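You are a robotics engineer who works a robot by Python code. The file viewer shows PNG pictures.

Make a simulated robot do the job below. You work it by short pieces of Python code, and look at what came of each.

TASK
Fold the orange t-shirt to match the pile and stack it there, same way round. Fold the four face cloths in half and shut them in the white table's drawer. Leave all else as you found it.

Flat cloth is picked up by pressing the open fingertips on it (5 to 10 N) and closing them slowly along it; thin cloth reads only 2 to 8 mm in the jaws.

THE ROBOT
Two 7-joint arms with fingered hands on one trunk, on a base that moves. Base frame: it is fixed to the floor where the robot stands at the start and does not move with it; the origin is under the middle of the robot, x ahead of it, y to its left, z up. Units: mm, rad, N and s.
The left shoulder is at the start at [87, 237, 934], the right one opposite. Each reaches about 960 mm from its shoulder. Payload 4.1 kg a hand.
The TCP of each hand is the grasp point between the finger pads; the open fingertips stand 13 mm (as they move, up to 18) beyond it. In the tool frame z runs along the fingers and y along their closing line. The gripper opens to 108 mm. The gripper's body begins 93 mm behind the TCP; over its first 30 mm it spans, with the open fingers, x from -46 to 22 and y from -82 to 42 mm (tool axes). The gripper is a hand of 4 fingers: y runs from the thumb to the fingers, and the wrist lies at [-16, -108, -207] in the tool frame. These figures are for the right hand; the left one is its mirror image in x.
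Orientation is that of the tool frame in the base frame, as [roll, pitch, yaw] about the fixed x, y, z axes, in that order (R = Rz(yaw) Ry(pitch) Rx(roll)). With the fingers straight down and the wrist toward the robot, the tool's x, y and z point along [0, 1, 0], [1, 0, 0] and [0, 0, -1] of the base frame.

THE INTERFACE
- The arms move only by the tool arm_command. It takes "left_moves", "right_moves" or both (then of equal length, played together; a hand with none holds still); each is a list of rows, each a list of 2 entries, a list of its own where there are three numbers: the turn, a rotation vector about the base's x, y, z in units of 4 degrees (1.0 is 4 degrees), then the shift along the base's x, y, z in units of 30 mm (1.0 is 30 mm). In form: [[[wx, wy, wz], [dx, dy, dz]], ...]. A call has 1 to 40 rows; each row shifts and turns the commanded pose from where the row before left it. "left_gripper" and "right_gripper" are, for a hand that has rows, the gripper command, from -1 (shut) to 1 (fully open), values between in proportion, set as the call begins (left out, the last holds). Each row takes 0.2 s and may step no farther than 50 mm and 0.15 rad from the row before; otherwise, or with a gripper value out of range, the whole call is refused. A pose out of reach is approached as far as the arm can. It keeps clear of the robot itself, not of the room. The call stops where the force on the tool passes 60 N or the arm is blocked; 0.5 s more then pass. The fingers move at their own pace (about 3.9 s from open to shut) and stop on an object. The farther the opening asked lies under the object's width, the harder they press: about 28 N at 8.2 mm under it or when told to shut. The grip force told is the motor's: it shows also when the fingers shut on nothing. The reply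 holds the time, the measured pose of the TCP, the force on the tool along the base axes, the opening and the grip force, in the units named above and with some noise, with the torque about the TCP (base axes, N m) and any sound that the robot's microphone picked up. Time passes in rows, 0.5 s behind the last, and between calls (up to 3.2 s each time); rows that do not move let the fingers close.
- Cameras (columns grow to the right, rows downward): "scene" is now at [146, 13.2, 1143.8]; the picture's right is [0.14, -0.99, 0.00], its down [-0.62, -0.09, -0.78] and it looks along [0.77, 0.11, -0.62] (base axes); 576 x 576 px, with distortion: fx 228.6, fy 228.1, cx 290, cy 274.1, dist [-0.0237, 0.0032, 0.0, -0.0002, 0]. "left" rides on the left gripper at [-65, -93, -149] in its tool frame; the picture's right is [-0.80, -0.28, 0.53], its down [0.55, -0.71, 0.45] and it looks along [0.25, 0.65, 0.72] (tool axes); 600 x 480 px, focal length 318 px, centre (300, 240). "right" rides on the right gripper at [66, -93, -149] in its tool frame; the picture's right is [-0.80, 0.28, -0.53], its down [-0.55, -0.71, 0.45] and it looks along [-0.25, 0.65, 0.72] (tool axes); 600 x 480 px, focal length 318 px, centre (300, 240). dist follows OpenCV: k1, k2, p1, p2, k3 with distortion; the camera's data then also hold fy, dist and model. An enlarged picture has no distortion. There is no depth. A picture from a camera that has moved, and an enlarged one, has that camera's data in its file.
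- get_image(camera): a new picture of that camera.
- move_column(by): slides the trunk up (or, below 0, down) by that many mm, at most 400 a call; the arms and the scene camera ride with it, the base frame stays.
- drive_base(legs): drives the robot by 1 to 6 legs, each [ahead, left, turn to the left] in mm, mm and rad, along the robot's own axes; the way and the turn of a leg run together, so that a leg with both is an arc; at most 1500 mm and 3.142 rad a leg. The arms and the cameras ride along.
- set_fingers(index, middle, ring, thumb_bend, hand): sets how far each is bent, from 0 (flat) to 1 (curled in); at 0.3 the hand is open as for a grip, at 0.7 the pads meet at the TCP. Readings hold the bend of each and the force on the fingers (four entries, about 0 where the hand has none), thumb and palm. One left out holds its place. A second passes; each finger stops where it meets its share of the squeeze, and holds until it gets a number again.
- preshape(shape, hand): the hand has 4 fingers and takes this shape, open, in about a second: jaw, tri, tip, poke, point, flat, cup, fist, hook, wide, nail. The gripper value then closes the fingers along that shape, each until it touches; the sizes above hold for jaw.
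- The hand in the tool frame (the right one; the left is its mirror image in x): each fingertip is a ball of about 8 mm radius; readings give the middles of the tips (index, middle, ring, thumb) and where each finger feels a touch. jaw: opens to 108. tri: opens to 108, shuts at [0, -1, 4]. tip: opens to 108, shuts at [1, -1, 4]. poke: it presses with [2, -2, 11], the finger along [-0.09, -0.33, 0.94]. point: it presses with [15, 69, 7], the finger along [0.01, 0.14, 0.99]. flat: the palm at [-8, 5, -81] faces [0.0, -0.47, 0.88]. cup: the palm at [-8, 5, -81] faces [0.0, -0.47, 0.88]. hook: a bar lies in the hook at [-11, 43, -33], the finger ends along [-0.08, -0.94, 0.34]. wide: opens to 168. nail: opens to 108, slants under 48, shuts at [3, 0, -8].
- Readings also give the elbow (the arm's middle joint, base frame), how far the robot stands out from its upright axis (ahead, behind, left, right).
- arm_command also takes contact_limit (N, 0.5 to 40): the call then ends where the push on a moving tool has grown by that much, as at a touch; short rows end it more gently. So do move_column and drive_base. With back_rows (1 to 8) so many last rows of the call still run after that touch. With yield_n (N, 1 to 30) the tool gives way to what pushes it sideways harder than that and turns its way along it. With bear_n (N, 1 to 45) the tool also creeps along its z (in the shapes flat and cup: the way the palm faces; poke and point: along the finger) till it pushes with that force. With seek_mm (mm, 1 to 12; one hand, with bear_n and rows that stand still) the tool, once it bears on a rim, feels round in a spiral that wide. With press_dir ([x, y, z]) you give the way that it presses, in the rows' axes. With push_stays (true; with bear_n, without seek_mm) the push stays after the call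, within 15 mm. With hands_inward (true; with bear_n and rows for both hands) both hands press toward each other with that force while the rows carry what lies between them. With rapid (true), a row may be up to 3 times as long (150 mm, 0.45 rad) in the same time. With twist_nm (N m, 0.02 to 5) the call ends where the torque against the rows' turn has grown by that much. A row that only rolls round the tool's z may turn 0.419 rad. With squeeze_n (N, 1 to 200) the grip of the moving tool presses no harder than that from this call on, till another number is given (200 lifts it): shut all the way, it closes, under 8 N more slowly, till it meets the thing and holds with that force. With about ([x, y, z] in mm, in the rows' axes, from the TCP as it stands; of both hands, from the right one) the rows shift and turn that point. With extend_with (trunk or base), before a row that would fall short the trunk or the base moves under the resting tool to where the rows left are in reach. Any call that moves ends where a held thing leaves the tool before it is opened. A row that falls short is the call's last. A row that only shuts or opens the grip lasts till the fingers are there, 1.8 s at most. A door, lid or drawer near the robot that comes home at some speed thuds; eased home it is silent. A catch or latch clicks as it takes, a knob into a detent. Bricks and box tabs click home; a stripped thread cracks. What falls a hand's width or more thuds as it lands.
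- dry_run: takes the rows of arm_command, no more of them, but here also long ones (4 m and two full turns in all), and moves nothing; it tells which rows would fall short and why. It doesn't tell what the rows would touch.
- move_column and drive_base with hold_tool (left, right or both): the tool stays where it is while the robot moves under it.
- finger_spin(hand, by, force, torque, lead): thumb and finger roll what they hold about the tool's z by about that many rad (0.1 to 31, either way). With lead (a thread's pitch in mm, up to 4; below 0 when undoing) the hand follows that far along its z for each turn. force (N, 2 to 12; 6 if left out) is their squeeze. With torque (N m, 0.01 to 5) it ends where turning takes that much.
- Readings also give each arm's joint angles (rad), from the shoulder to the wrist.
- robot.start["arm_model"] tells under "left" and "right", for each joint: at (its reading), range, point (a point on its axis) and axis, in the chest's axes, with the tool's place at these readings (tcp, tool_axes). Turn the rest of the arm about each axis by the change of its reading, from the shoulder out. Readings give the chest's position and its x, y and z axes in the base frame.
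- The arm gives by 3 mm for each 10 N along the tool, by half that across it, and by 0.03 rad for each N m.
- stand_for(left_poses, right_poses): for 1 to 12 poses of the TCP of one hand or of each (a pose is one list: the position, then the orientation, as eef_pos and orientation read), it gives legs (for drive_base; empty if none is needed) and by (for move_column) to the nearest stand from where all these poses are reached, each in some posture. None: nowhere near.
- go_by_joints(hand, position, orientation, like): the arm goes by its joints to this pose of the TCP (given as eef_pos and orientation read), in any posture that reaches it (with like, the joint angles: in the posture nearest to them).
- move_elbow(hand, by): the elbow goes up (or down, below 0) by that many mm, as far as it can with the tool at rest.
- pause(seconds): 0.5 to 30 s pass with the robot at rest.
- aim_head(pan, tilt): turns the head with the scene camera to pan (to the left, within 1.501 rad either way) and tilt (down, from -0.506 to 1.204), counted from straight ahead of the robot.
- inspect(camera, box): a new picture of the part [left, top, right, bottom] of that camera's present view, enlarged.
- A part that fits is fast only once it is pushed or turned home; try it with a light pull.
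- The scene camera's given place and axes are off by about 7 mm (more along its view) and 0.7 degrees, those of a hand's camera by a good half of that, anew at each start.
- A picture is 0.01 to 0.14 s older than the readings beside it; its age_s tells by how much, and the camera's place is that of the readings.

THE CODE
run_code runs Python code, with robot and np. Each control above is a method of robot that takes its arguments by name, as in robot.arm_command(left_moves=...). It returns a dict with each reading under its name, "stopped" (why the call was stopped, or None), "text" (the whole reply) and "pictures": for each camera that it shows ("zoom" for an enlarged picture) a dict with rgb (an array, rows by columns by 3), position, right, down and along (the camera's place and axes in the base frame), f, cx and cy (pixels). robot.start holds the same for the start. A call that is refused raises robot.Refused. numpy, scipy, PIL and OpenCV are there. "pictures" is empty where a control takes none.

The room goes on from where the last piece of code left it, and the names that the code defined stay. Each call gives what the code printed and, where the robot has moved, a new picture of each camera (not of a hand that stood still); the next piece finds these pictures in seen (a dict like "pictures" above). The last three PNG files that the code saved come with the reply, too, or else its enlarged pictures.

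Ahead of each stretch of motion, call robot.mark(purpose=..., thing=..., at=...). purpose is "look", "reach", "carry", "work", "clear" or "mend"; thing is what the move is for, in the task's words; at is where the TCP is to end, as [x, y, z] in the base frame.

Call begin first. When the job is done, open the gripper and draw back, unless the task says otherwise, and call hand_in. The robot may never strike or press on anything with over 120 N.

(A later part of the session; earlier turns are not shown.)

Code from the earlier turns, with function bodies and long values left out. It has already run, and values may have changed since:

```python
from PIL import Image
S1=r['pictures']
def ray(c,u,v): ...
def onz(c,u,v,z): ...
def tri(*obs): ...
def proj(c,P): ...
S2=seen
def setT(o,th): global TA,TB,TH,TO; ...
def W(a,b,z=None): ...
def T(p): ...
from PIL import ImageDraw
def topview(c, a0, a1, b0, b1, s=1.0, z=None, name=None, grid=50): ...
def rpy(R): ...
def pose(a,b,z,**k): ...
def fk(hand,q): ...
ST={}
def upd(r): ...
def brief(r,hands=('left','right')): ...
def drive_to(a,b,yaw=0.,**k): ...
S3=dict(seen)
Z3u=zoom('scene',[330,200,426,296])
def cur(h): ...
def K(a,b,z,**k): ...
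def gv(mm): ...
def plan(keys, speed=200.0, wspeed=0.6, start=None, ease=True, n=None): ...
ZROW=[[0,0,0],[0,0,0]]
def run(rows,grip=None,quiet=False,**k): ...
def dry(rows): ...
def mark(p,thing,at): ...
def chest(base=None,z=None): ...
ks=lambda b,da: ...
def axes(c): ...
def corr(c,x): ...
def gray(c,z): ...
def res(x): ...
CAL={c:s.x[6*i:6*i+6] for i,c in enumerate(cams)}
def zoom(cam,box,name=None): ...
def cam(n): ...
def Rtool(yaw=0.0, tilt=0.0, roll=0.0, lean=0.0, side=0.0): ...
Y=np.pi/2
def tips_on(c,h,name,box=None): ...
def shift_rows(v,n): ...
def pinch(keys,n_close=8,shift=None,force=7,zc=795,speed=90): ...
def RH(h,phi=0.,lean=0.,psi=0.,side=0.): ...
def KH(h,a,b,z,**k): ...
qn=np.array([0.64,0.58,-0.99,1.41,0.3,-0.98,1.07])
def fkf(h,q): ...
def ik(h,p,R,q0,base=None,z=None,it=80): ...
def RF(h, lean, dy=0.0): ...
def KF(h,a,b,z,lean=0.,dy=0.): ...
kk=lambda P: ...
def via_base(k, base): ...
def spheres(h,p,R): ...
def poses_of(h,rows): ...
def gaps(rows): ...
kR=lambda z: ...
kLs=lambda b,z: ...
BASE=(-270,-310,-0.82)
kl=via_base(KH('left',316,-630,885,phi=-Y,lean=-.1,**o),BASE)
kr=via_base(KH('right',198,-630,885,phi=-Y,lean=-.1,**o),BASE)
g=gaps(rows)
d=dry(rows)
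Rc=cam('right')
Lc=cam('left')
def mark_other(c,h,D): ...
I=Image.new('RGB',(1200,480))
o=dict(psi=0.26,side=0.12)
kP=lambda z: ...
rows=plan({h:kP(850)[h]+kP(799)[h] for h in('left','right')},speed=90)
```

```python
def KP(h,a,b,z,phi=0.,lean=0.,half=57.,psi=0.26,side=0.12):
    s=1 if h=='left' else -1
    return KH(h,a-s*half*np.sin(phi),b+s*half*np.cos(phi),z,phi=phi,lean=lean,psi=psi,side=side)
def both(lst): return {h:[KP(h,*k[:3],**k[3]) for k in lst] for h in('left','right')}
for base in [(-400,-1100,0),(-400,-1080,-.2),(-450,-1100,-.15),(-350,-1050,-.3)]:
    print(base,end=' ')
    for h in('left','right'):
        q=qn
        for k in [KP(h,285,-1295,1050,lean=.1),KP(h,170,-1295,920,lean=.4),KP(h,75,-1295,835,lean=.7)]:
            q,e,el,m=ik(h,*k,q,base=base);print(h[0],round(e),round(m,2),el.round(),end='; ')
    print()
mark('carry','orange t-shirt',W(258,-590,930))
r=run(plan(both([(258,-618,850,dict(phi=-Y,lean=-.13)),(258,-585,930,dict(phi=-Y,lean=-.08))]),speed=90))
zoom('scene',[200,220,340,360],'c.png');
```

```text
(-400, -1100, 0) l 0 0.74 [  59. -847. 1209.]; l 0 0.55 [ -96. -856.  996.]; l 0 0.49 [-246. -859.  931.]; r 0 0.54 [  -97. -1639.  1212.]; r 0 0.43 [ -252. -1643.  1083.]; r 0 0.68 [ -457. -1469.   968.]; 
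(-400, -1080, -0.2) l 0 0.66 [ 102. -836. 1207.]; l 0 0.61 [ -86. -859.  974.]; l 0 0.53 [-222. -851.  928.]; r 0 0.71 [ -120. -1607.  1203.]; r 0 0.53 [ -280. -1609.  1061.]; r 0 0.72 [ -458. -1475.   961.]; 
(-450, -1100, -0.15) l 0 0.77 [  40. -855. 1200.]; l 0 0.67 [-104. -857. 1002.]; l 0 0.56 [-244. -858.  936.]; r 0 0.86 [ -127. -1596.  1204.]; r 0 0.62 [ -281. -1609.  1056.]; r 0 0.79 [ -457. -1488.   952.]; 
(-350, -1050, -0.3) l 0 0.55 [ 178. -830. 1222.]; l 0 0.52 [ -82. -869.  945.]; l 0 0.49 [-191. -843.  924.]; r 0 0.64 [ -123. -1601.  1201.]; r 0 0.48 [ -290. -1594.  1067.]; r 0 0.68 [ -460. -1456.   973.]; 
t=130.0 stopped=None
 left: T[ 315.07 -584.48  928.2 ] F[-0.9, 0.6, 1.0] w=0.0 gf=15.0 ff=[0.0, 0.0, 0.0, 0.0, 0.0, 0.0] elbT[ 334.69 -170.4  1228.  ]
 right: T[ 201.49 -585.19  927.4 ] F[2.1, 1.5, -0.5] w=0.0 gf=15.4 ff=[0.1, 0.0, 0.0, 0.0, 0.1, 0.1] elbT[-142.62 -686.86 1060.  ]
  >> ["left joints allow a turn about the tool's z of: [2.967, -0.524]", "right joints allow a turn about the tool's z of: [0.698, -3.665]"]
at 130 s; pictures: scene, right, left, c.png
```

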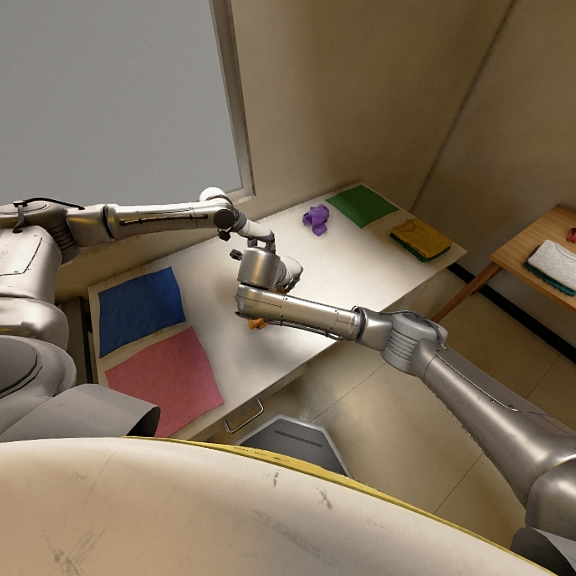

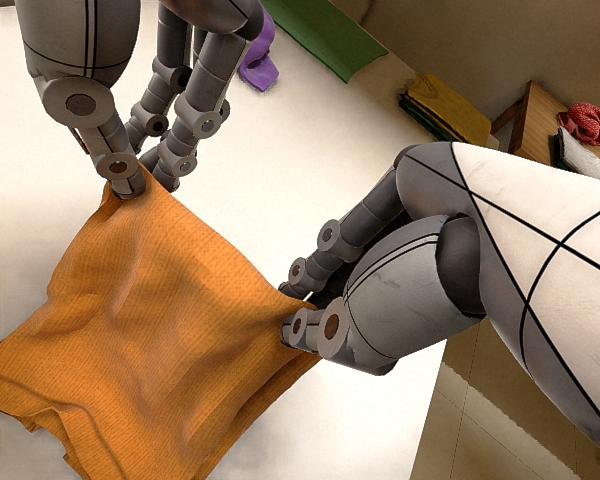

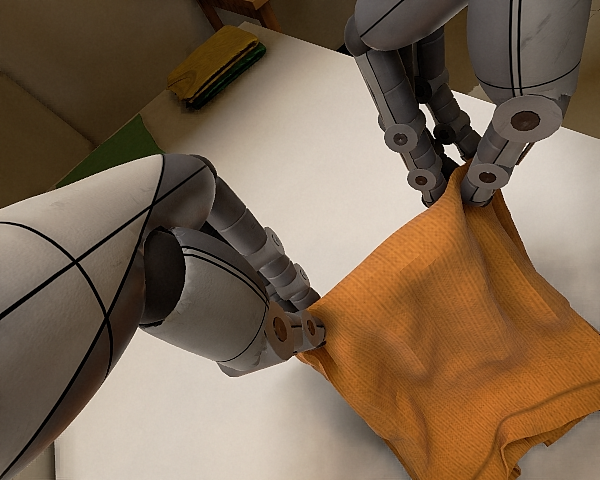

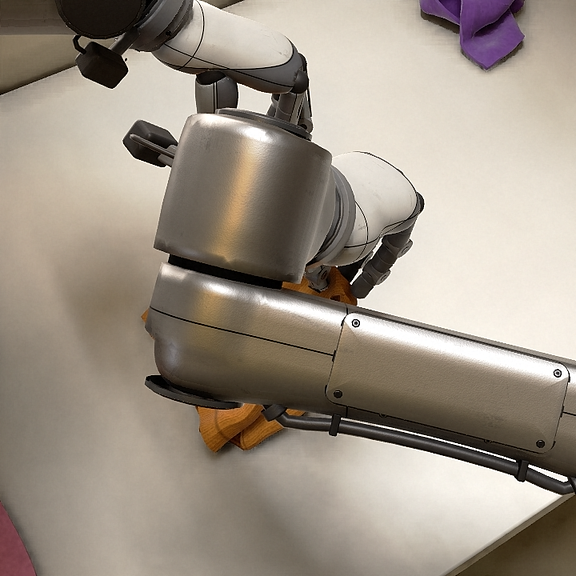

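```python
Sc=cam('scene')
p,e=tri((corr(S1['scene'],CAL['scene']),302,210),(Sc,490,256));print('wood corner',T(p),e)
print('towel',T(onz(Sc,527,260,p[2]+30)),T(onz(Sc,548,240,p[2]+30)),T(onz(Sc,575,290,p[2]+30)))
BASE=(-420,-1090,-0.15)
ks=both([(258,-560,1030,dict(phi=-Y,lean=0)),(230,-700,1062,dict(phi=-1.15,lean=0.05))])
for h in ks: ks[h].append(via_base(KP(h,285,-1295,1062,lean=.1),BASE))
rows=plan(ks,speed=130,wspeed=.5);g=gaps(rows);d=dry(rows)
if g>8 and 'every row' in d['text']:
    mark('carry','orange t-shirt',ks['right'][-1][0])
    r=run(rows)
```

```text
Traceback (most recent call last):
  File "code54", line 3, in <module>
    p,e=tri((corr(S1['scene'],CAL['scene']),302,210),(Sc,490,256));print('wood corner',T(p),e)
                  ~~^^^^^^^^^
KeyError: 'scene'
at 130 s; pictures: none, as the robot has not moved
```

```python
p,e=tri((corr(S2['scene'],CAL['scene']),401,246),(Sc,490,256),(corr(S2['right'],CAL['right']),498,374));print('wood corner',T(p),e)
print('towel',T(onz(Sc,527,260,p[2]+30)),T(onz(Sc,548,240,p[2]+30)),T(onz(Sc,575,290,p[2]+30)))
BASE=(-420,-1090,-0.15)
ks=both([(258,-560,1030,dict(phi=-Y,lean=0)),(230,-700,1062,dict(phi=-1.15,lean=0.05))])
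for h in ks: ks[h].append(via_base(KP(h,285,-1295,1062,lean=.1),BASE))
rows=plan(ks,speed=130,wspeed=.5);g=gaps(rows);d=dry(rows)
if g>8 and 'every row' in d['text']:
    mark('carry','orange t-shirt',ks['right'][-1][0])
    r=run(rows)
```

```text
wood corner [  -60.13 -1499.34   770.14] [1.8477403029002524, 0.826343495093214, 2.2706198952698093]
towel [ -163.17 -1568.76   800.14] [ -156.3  -1789.05   800.14] [ -341.16 -1564.83   800.14]
min gap 23 at 8 lowest body z 963 at 0
DRY: every row is in reach
left fingertips at the last pose, as now bent (base frame): [[993.0, -365.0, 1058.0], [1000.0, -354.0, 1058.0], [1005.0, -335.0, 1059.0], [980.0, -352.0, 1056.0]]
right fingertips at the last pose, as now bent (base frame): [[960.0, -457.0, 1058.0], [962.0, -476.0, 1055.0], [956.0, -494.0, 1060.0], [943.0, -466.0, 1056.0]]
t=135.9 stopped=None
 left: T[ 185.65 -861.88 1061.8 ] F[0.0, -2.5, -0.1] w=0.0 gf=14.8 ff=[0.0, 0.0, 0.1, 0.0, 0.0, 0.1] elbT[ 261.62 -419.94 1195.  ]
 right: T[ 114.17 -950.84 1062.  ] F[0.5, 2.0, -0.4] w=0.0 gf=15.0 ff=[0.0, 0.0, 0.0, 0.0, 0.0, 0.0] elbT[-352.34 -915.08 1356.  ]
  >> ["left joints allow a turn about the tool's z of: [2.269, -0.873]", "right joints allow a turn about the tool's z of: [0.873, -0.349]"]
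at 136 s; pictures: scene, right, left
```

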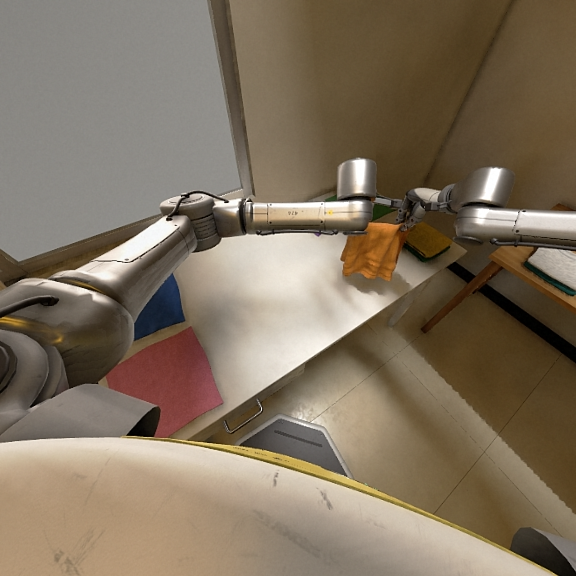

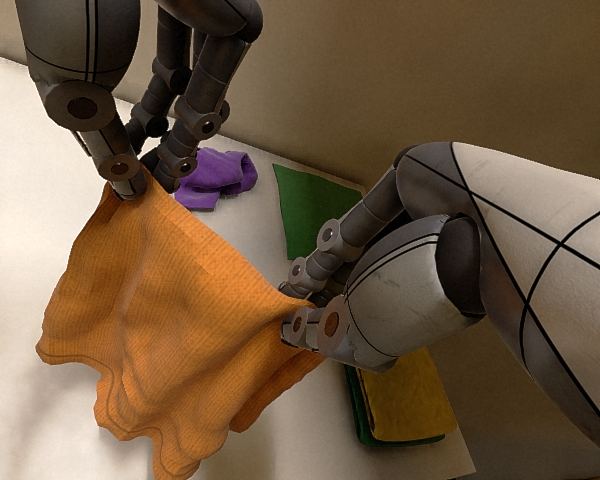

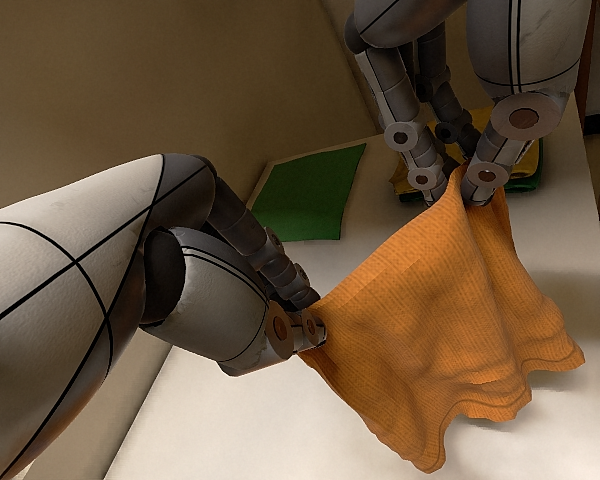

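```python
mark('carry','orange t-shirt',W(285,-1352,1062))
r=drive_to(*BASE)
r=upd(robot.aim_head(pan=-0.1,tilt=0.85))
brief(r)
Zs=zoom('scene',[220,160,420,360],'c.png')
```

```text
base T [ -422.52 -1093.36     0.  ] yaw -0.139 None
t=142.4 stopped=None
 left: T[  281.87 -1239.62  1061.4 ] F[-0.5, -1.9, 2.2] w=0.0 gf=15.3 ff=[0.1, 0.1, 0.1, 0.1, 0.0, 0.0] elbT[  62.42 -848.82 1195.  ]
 right: T[  282.18 -1353.69  1061.4 ] F[-0.6, 1.2, 0.5] w=0.0 gf=15.2 ff=[0.0, 0.0, 0.0, 0.0, 0.0, 0.0] elbT[ -102.23 -1619.9   1355.  ]
at 142 s; pictures: scene, right, left, c.png
```

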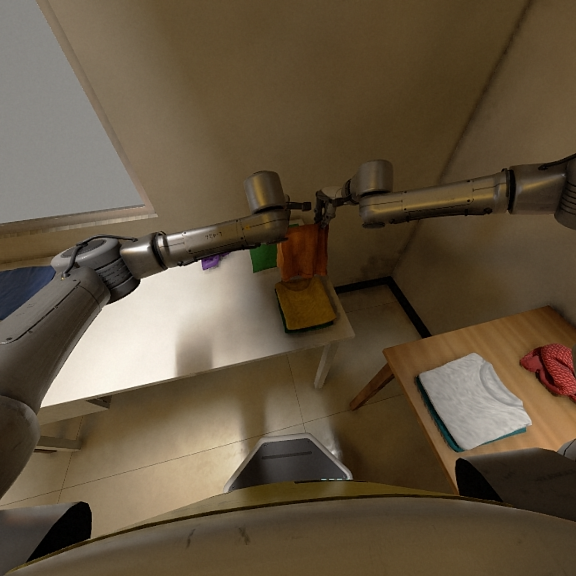

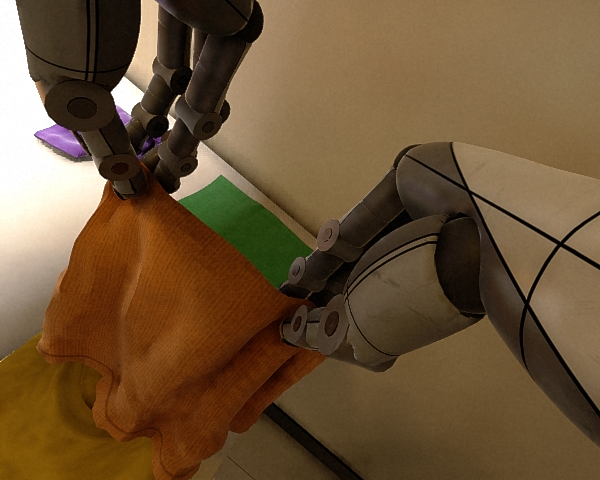

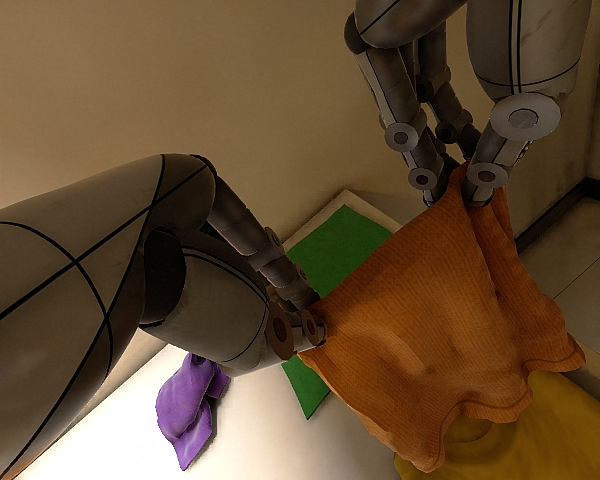

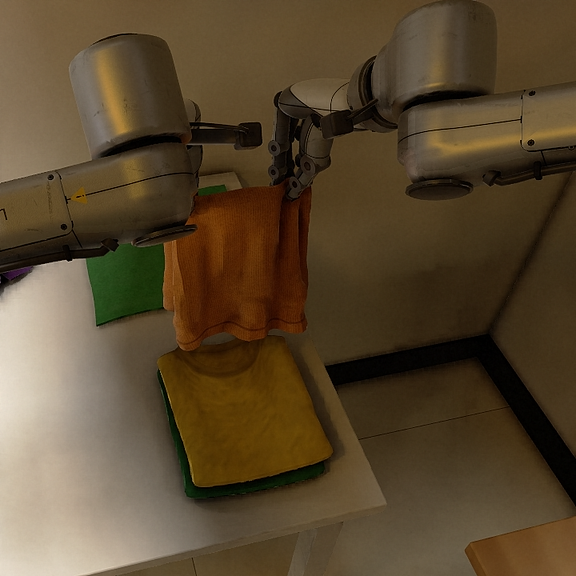

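```python
Zw=zoom('scene',[400,330,560,490],'a.png');Zp=zoom('scene',[250,210,380,340],'c.png')
topview(Zp,0,330,-1450,-1150,2.2,z=808,name='b.png',grid=25)
I=topview(Zw,-450,-50,-1900,-1480,1.6,z=800,grid=50);I.save('a.png')
Rc=cam('right');Lc=cam('left')
for nm,ob in dict(hemL=[(Rc,39,348),(Lc,433,472),(Zs,183,350)],hemR=[(Lc,583,362),(Zs,305,331)],hemM=[(Lc,520,410),(Rc,128,440),(Zs,257,341)]).items():
    p,e=tri(*ob);print(nm,T(p),np.round(e,1))
```

```text
hemL [  224.32 -1220.83   868.46] [1.3 3.  1.8]
hemR [  211.9  -1371.83   878.13] [2.7 2.7]
hemM [  220.37 -1317.9    860.15] [7.3 9.  3.7]
at 142 s; pictures: c.png, b.png, a.png
```

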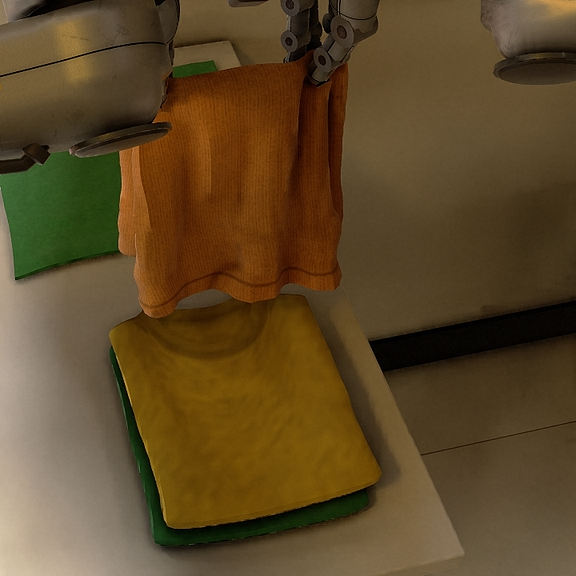

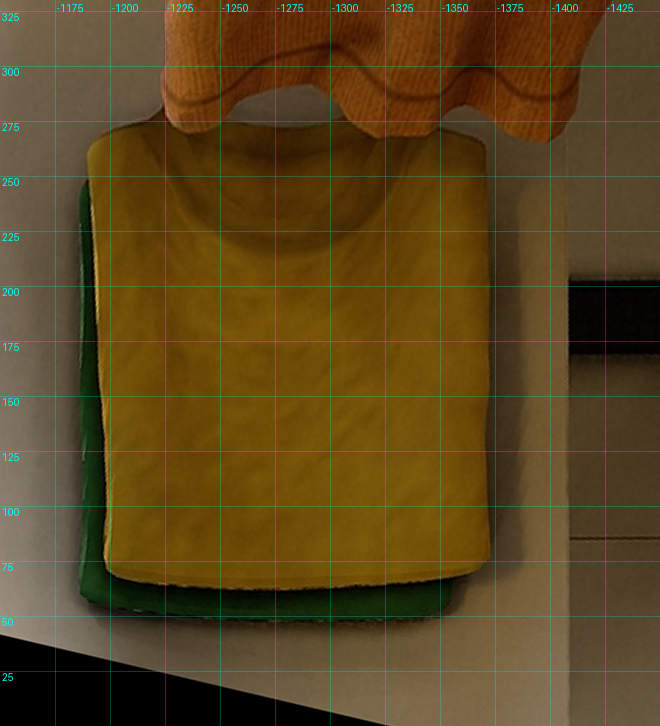

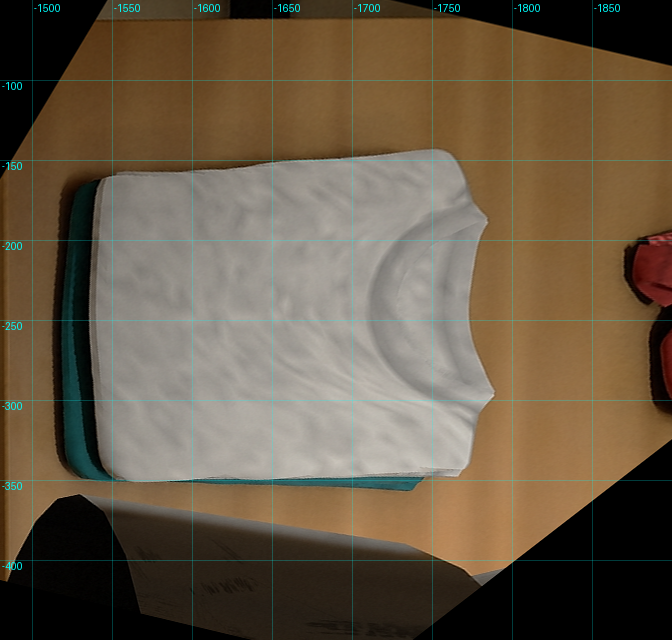

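```python
BP=-1284
rows=plan(both([(300,BP,1035,dict(lean=.55))]),speed=100,wspeed=.4);gaps(rows)
dry(plan(both([(300,BP,1035,dict(lean=.55)),(205,BP,990,dict(lean=.65)),(140,BP,925,dict(lean=.75)),(80,BP,838,dict(lean=.85)),(20,BP,860,dict(lean=.85))])))
mark('carry','orange t-shirt',W(300,BP-57,1035))
r=run(rows)
Zs=zoom('scene',[230,190,400,360],'c.png')
```

```text
min gap 24 at 0 lowest body z 1033 at 7
DRY: every row is in reach
left fingertips at the last pose, as now bent (base frame): [[977.0, -762.0, 860.0], [974.0, -749.0, 863.0], [967.0, -732.0, 863.0], [964.0, -758.0, 849.0]]
right fingertips at the last pose, as now bent (base frame): [[1010.0, -853.0, 858.0], [1023.0, -867.0, 860.0], [1027.0, -886.0, 863.0], [1007.0, -869.0, 848.0]]
t=145.2 stopped=None
 left: T[  300.23 -1227.59  1035.3 ] F[1.5, -2.6, -1.3] w=0.0 gf=14.4 ff=[0.1, 0.0, 0.0, 0.1, 0.1, 0.0] elbT[  38.87 -826.71 1145.  ]
 right: T[  300.3 -1340.6  1035. ] F[-2.0, -0.4, 1.2] w=0.0 gf=14.6 ff=[0.0, 0.0, 0.1, 0.1, 0.0, 0.0] elbT[ -143.01 -1630.77  1198.  ]
  >> ["left joints allow a turn about the tool's z of: [4.014, -0.873]", "right joints allow a turn about the tool's z of: [0.873, -5.585]"]
at 145 s; pictures: scene, right, left, c.png
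```

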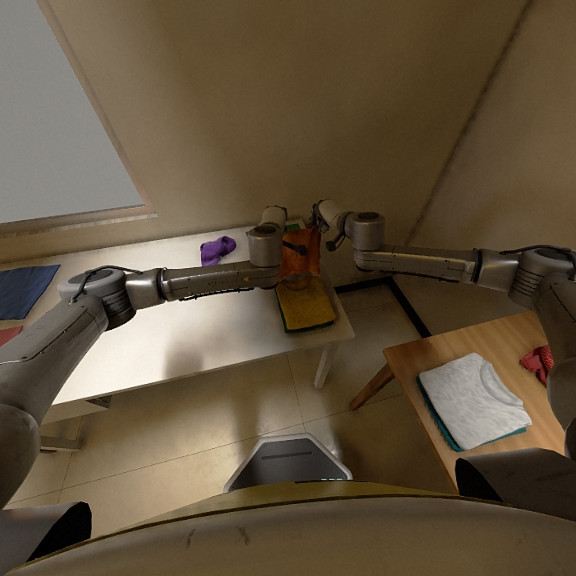

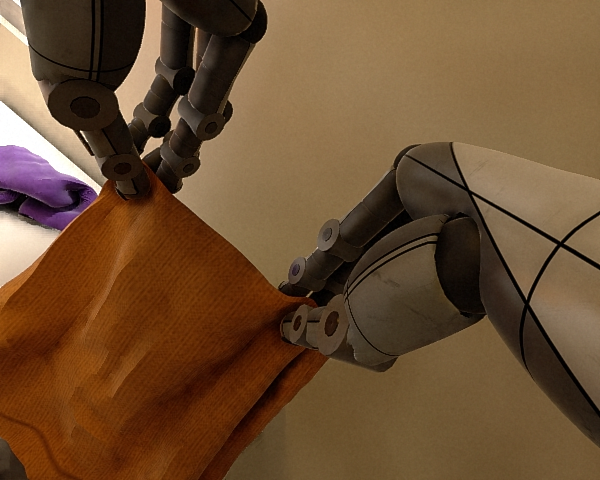

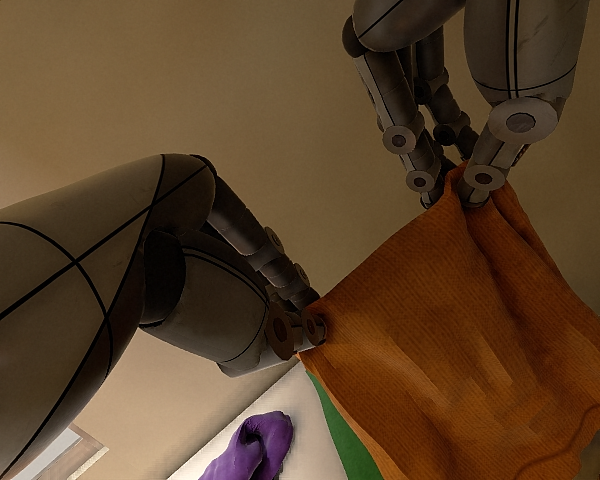

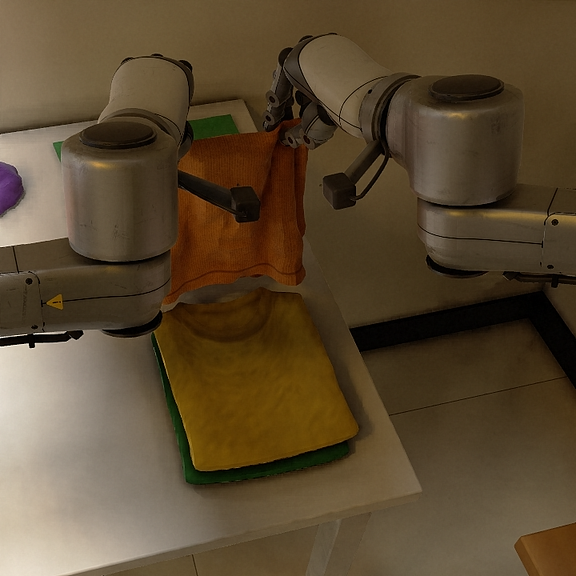

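```python
rows=plan(both([(292,BP,1008,dict(lean=.57)),(245,BP,996,dict(lean=.62)),(200,BP,982,dict(lean=.66)),(140,BP,925,dict(lean=.75)),(102,BP,873,dict(lean=.82)),(84,BP,838,dict(lean=.85))]),speed=90);gaps(rows)
d=dry(rows)
if 'every row' in d['text']:
    mark('carry','orange t-shirt',W(84,BP-57,838))
    r=run(rows)
    Zs=zoom('scene',[250,230,370,350],'c.png');topview(Zs,0,350,-1450,-1150,2.2,z=825,name='b.png',grid=25)
```

```text
min gap 24 at 0 lowest body z 818 at 19
DRY: every row is in reach
left fingertips at the last pose, as now bent (base frame): [[1036.0, -738.0, 838.0], [1034.0, -726.0, 840.0], [1026.0, -708.0, 841.0], [1024.0, -734.0, 826.0]]
right fingertips at the last pose, as now bent (base frame): [[1069.0, -830.0, 836.0], [1083.0, -844.0, 838.0], [1086.0, -863.0, 841.0], [1067.0, -846.0, 826.0]]
t=150.2 stopped=None
 left: T[   83.42 -1226.95   838.4 ] F[1.4, -4.8, 1.1] w=0.0 gf=14.8 ff=[0.0, 0.0, 0.0, 0.0, 0.0, 0.1] elbT[ -85.24 -844.67  998.  ]
 right: T[   83.84 -1341.28   838.7 ] F[1.0, 1.0, 2.7] w=0.0 gf=14.7 ff=[0.0, 0.1, 0.1, 0.0, 0.0, 0.0] elbT[ -358.   -1612.05  1035.  ]
  >> ["left joints allow a turn about the tool's z of: [2.793, -1.222]", "right joints allow a turn about the tool's z of: [1.047, -5.236]"]
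at 150 s; pictures: scene, right, left, c.png, b.png
```

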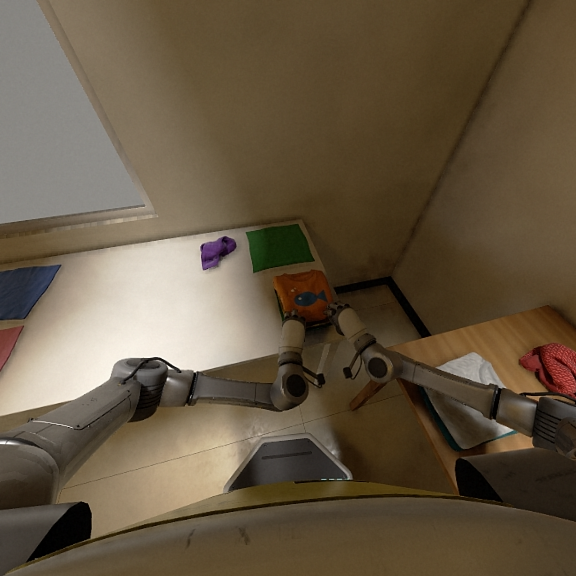

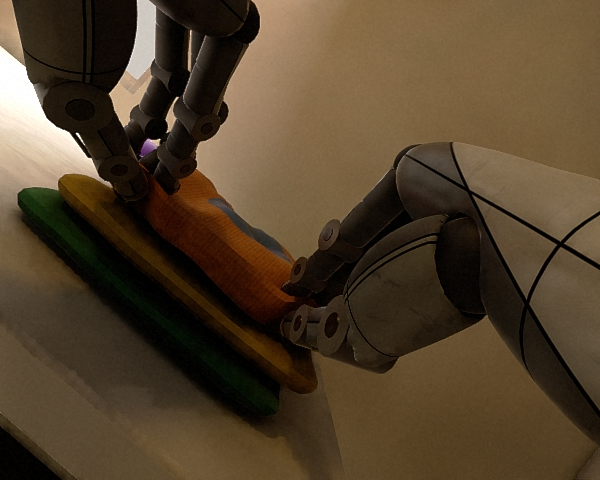

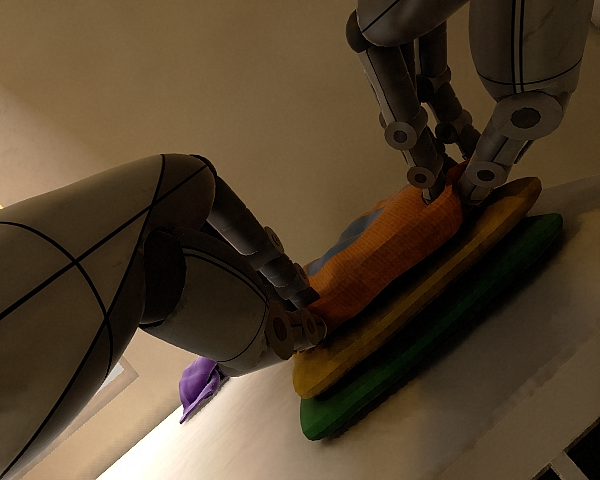

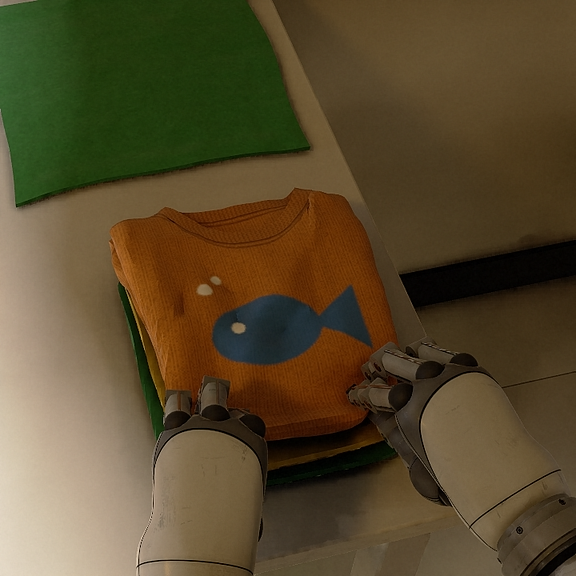

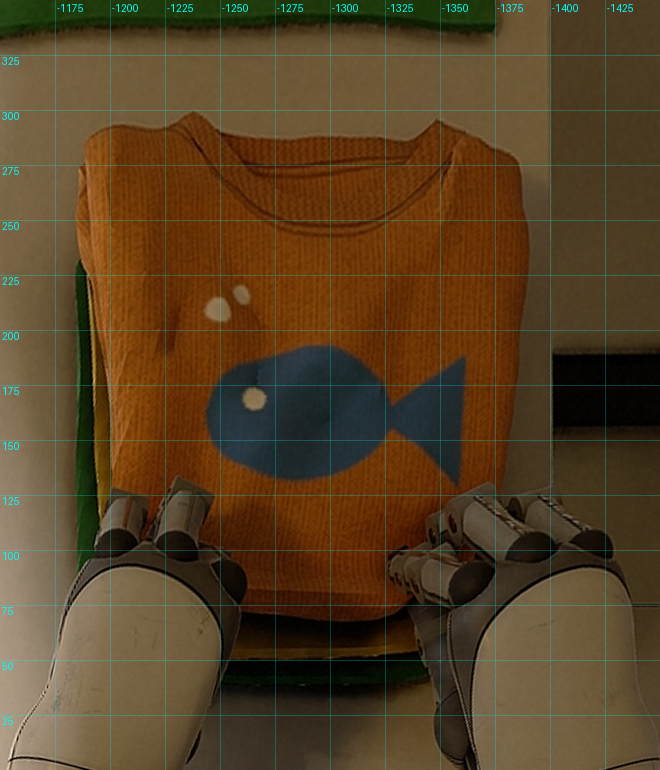

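```python
mark('carry','orange t-shirt',W(76,BP-57,838))
r=run({h:shift_rows(-8*TA+2*TB,2) for h in('left','right')},quiet=True)
mark('clear','orange t-shirt',W(0,BP-75,900))
st={h:cur(h) for h in('left','right')}
pre=plan(both([(40,BP,842,dict(lean=.85,half=60)),(0,BP,900,dict(lean=.65,half=75))]),speed=90)
rows={h:[ZROW]*4+pre[h] for h in pre};gaps(rows)
r=run(rows,grip=22)
Zs=zoom('scene',[250,230,370,350],'c.png');topview(Zs,0,350,-1450,-1150,2.2,z=835,name='b.png',grid=25);
```

```text
>> ["left joints allow a turn about the tool's z of: [2.793, -1.222]", "right joints allow a turn about the tool's z of: [1.047, -5.236]"]
min gap 26 at 0 lowest body z 819 at 0
t=155.1 stopped=None
 left: T[   -0.68 -1208.6    899.8 ] F[-0.2, -2.0, 0.2] w=23.1 gf=0.1 ff=[0.0, 0.0, 0.0, 0.0, 0.1, 0.0] elbT[-104.43 -822.11  989.  ]
 right: T[   -0.05 -1359.11   900.1 ] F[-2.2, 0.6, 1.1] w=21.1 gf=0.0 ff=[0.0, 0.0, 0.0, 0.0, 0.0, 0.0] elbT[ -427.33 -1654.69  1088.  ]
  >> ["left joints allow a turn about the tool's z of: [2.793, -1.222]", "right joints allow a turn about the tool's z of: [1.222, -2.443]"]
at 155 s; pictures: scene, right, left, c.png, b.png
```

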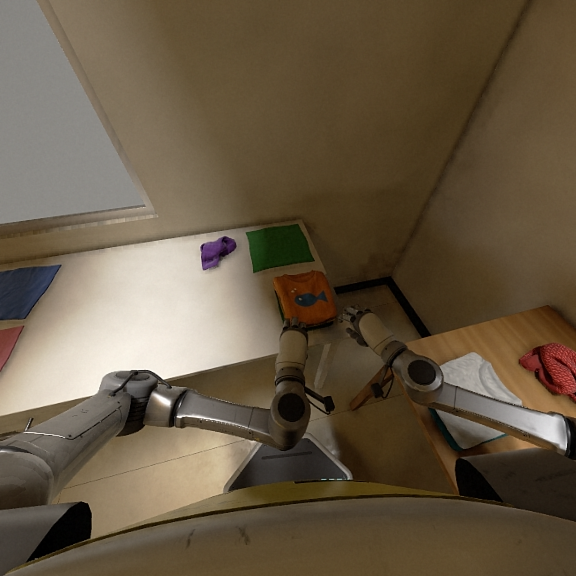

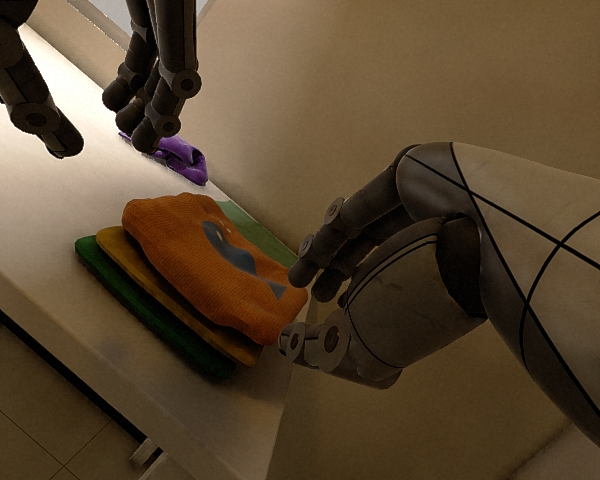

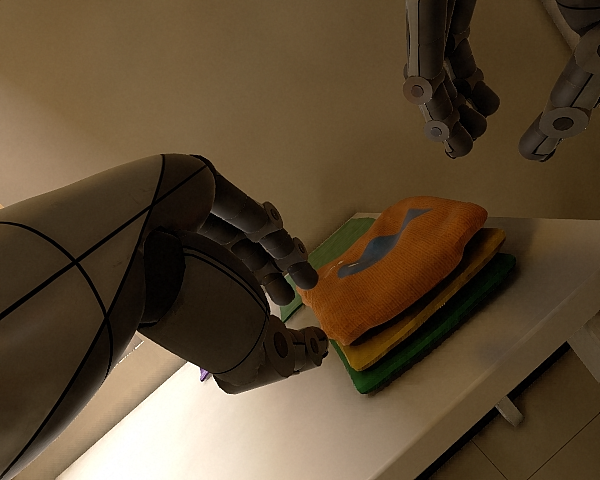

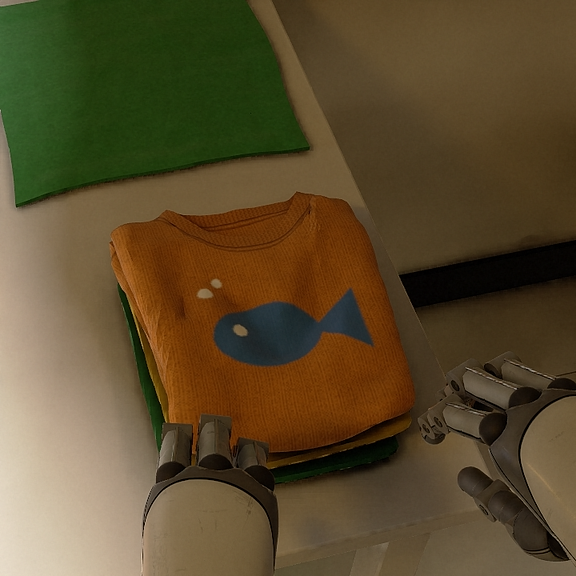

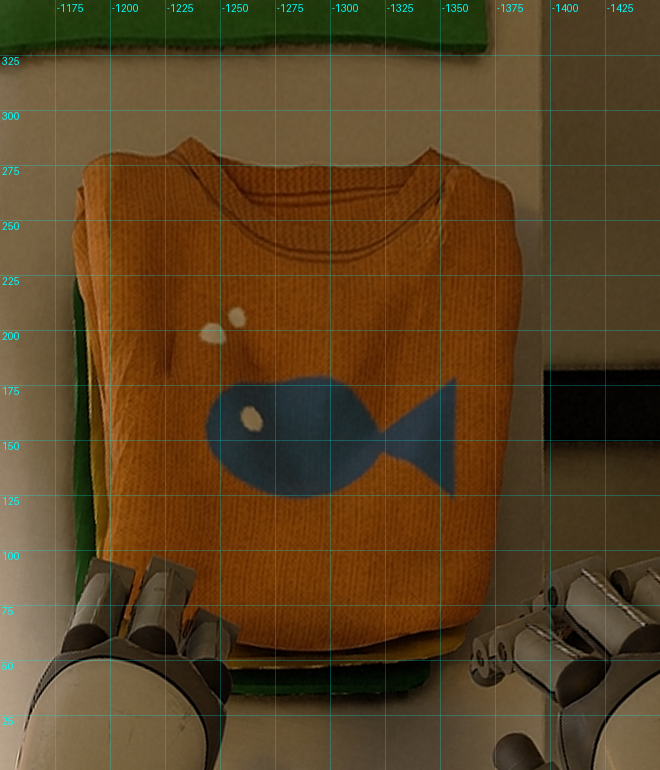

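```python
Lz_=zoom('left',[290,170,530,410],'a.png');Rz_=zoom('right',[60,160,320,400],'b.png')
Rc=cam('right');Lc=cam('left')
for nm,ob in dict(eye=[(Zs,241,331),(Rc,206,226),(Lc,343,267)],tailtop=[(Zs,352,289),(Rc,283,287),(Lc,409,210)],tailbot=[(Zs,374,346),(Rc,277,300),(Lc,431,209)],waist=[(Zs,320,327),(Rc,256,272),(Lc,399,231)]).items():
    p,e=tri(*ob);print(nm,T(p),np.round(e,1))
Zg=zoom('scene',[185,200,325,300],'c.png')
```

```text
eye [  139.94 -1252.76   857.29] [7.5 6.  2. ]
tailtop [  167.18 -1350.98   849.07] [1.5 0.9 1.6]
tailbot [  114.52 -1350.52   851.54] [0.9 2.  2. ]
waist [  139.2  -1318.3    849.51] [0.2 2.2 2.3]
at 155 s; pictures: a.png, b.png, c.png
```

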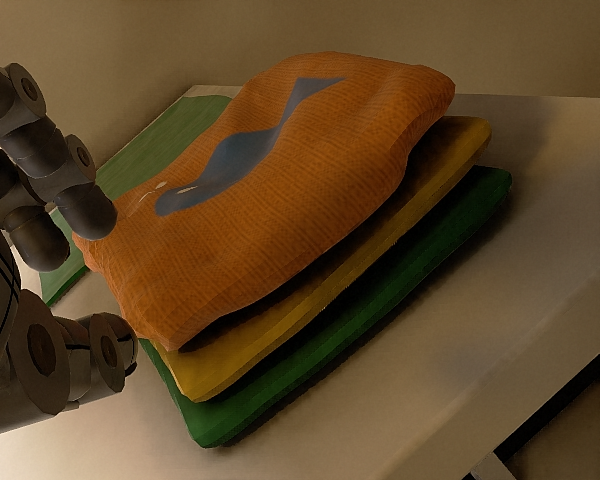

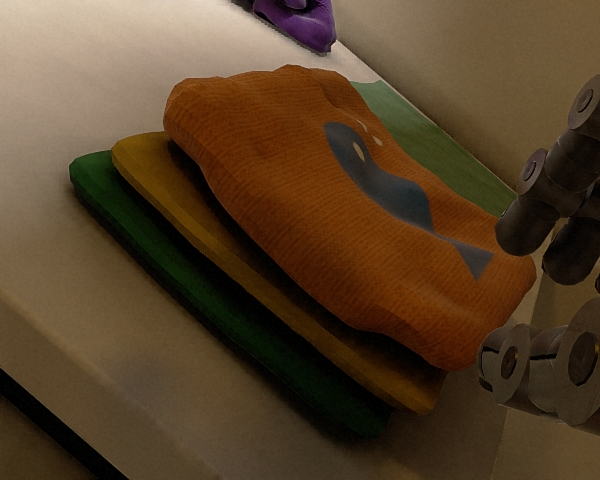

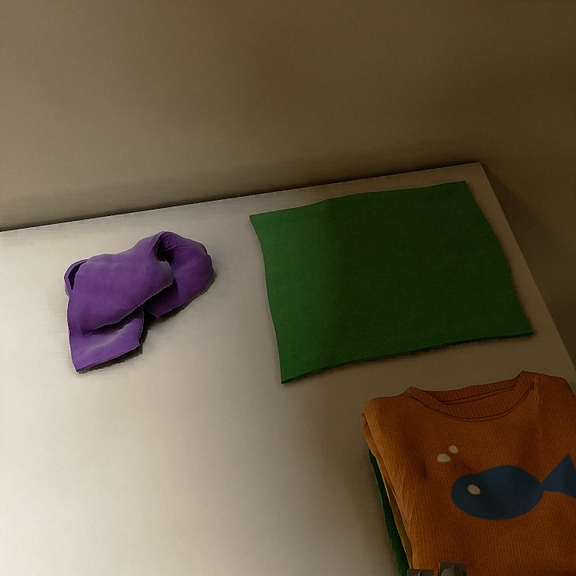

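```python
Zu=zoom('scene',[188,222,248,282],'a.png')
Z3uc=corr(Z3u,CAL['scene'])
Image.fromarray(Z3u['rgb'][130:400,130:450]).resize((960,810),Image.LANCZOS).save('b.png')
I=Image.new('RGB',(1500,600))
for i,c in enumerate([Zu,Z3uc,corr(S3['right'],CAL['right'])]):
    I.paste(topview(c,400,680,-1110,-880,2.1,z=800,grid=25),(500*i,0))
I.save('c.png')
for p in [(640.3,24.5,704.6),(601.1,127.7,702.1),(728.2,-149.2,606.8)]:print(T(p))
```

```text
[  -0.79 -377.8   704.6 ]
[   0.36 -267.41  702.1 ]
[  17.68 -571.59  606.8 ]
at 155 s; pictures: a.png, b.png, c.png
```

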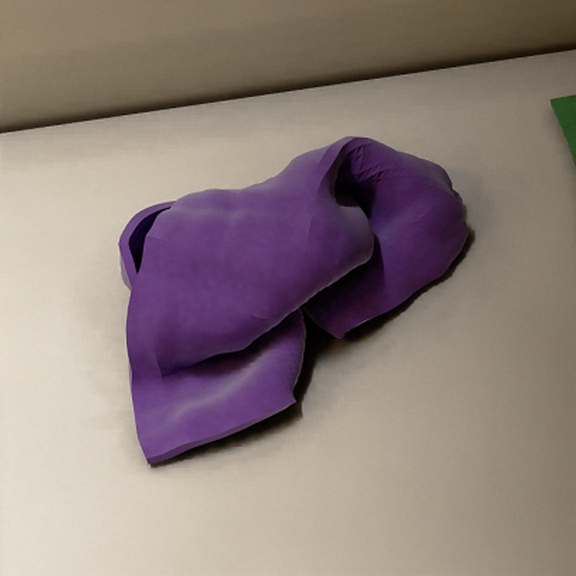

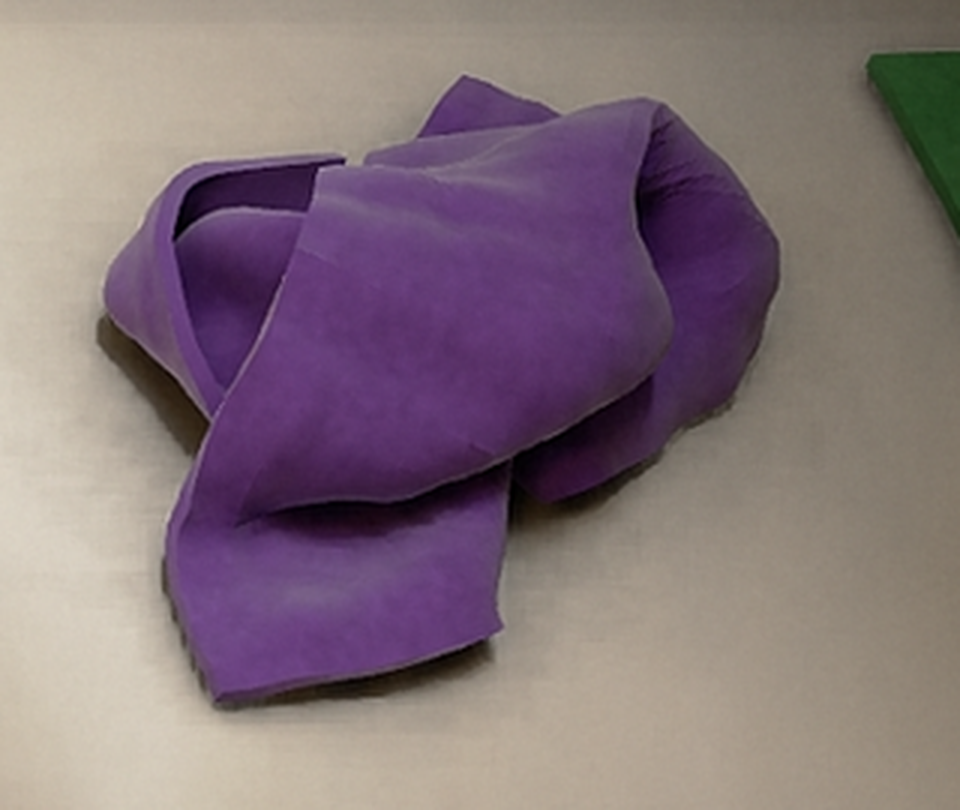

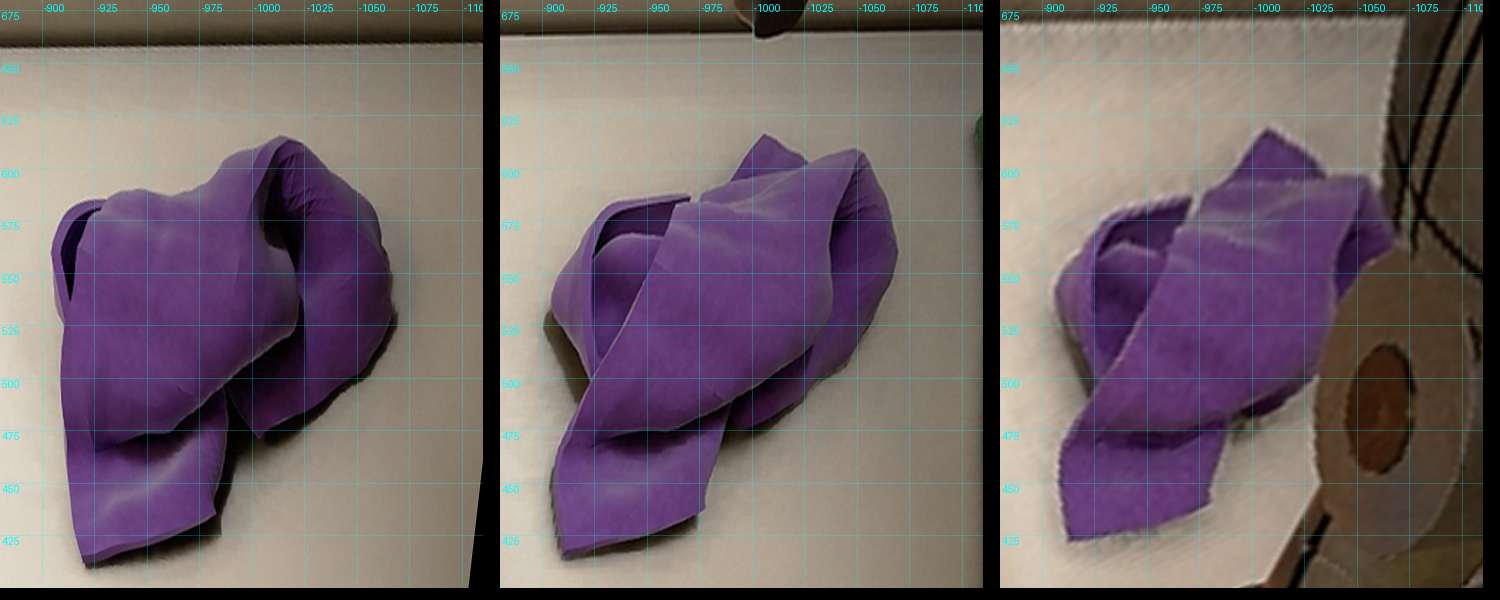

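```python
BASE=(-290,-790,0)
kl=via_base(K(430,-915,950,yaw=-.6),BASE);kr=via_base(K(230,-1090,980,yaw=.3,tilt=.2),BASE)
rows=plan({'left':[(W(60,-1215,945),RH('left',lean=.4,psi=.45)),kl],'right':[(W(20,-1400,945),RH('right',lean=.45,psi=.25)),kr]},speed=200)
g=gaps(rows);d=dry(rows)
if g>8 and 'every row' in d['text']:
    mark('reach','purple face cloth',W(430,-915,950))
    r=run(rows,grip=28)
    r=drive_to(*BASE)
    r=upd(robot.aim_head(pan=0.0,tilt=0.85));brief(r)
    Lc=cam('left');topview(Lc,380,680,-1110,-860,2.4,z=785,name='a.png',grid=25);zoom('left',[250,250,480,480],'b.png')
```

```text
min gap 65 at 0 lowest body z 901 at 0
DRY: every row is in reach
left fingertips at the last pose, as now bent (base frame): [[1253.0, -765.0, 946.0], [1260.0, -747.0, 946.0], [1266.0, -731.0, 949.0], [1221.0, -742.0, 947.0]]
right fingertips at the last pose, as now bent (base frame): [[1096.0, -950.0, 979.0], [1105.0, -966.0, 979.0], [1114.0, -980.0, 983.0], [1069.0, -977.0, 973.0]]
t=158.3 stopped=None
 left: T[  274.47 -1317.17   949.  ] F[0.0, 0.0, 1.6] w=27.9 gf=0.1 ff=[0.1, 0.0, 0.0, 0.1, 0.1, 0.1] elbT[  44.21 -925.46 1156.  ]
 right: T[   51.14 -1462.83   979.6 ] F[0.6, 1.7, 1.0] w=27.2 gf=0.1 ff=[0.0, 0.0, 0.0, 0.0, 0.0, 0.0] elbT[ -331.97 -1721.06  1258.  ]
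  >> ["left joints allow a turn about the tool's z of: [1.047, -1.396]", "right joints allow a turn about the tool's z of: [1.745, -0.698]"]
base T [-289.26 -793.3     0.  ] yaw 0.001 None
t=162.2 stopped=None
 left: T[ 429.98 -912.62  948.9 ] F[-0.3, -0.1, 1.2] w=27.9 gf=0.0 ff=[0.0, 0.0, 0.0, 0.0, 0.0, 0.0] elbT[ 146.16 -558.36 1156.  ]
 right: T[  229.53 -1088.4    979.6 ] F[-0.1, 0.0, 1.0] w=27.2 gf=0.1 ff=[0.1, 0.0, 0.0, 0.0, 0.0, 0.1] elbT[ -113.27 -1398.62  1258.  ]
at 162 s; pictures: scene, right, left, a.png, b.png
```

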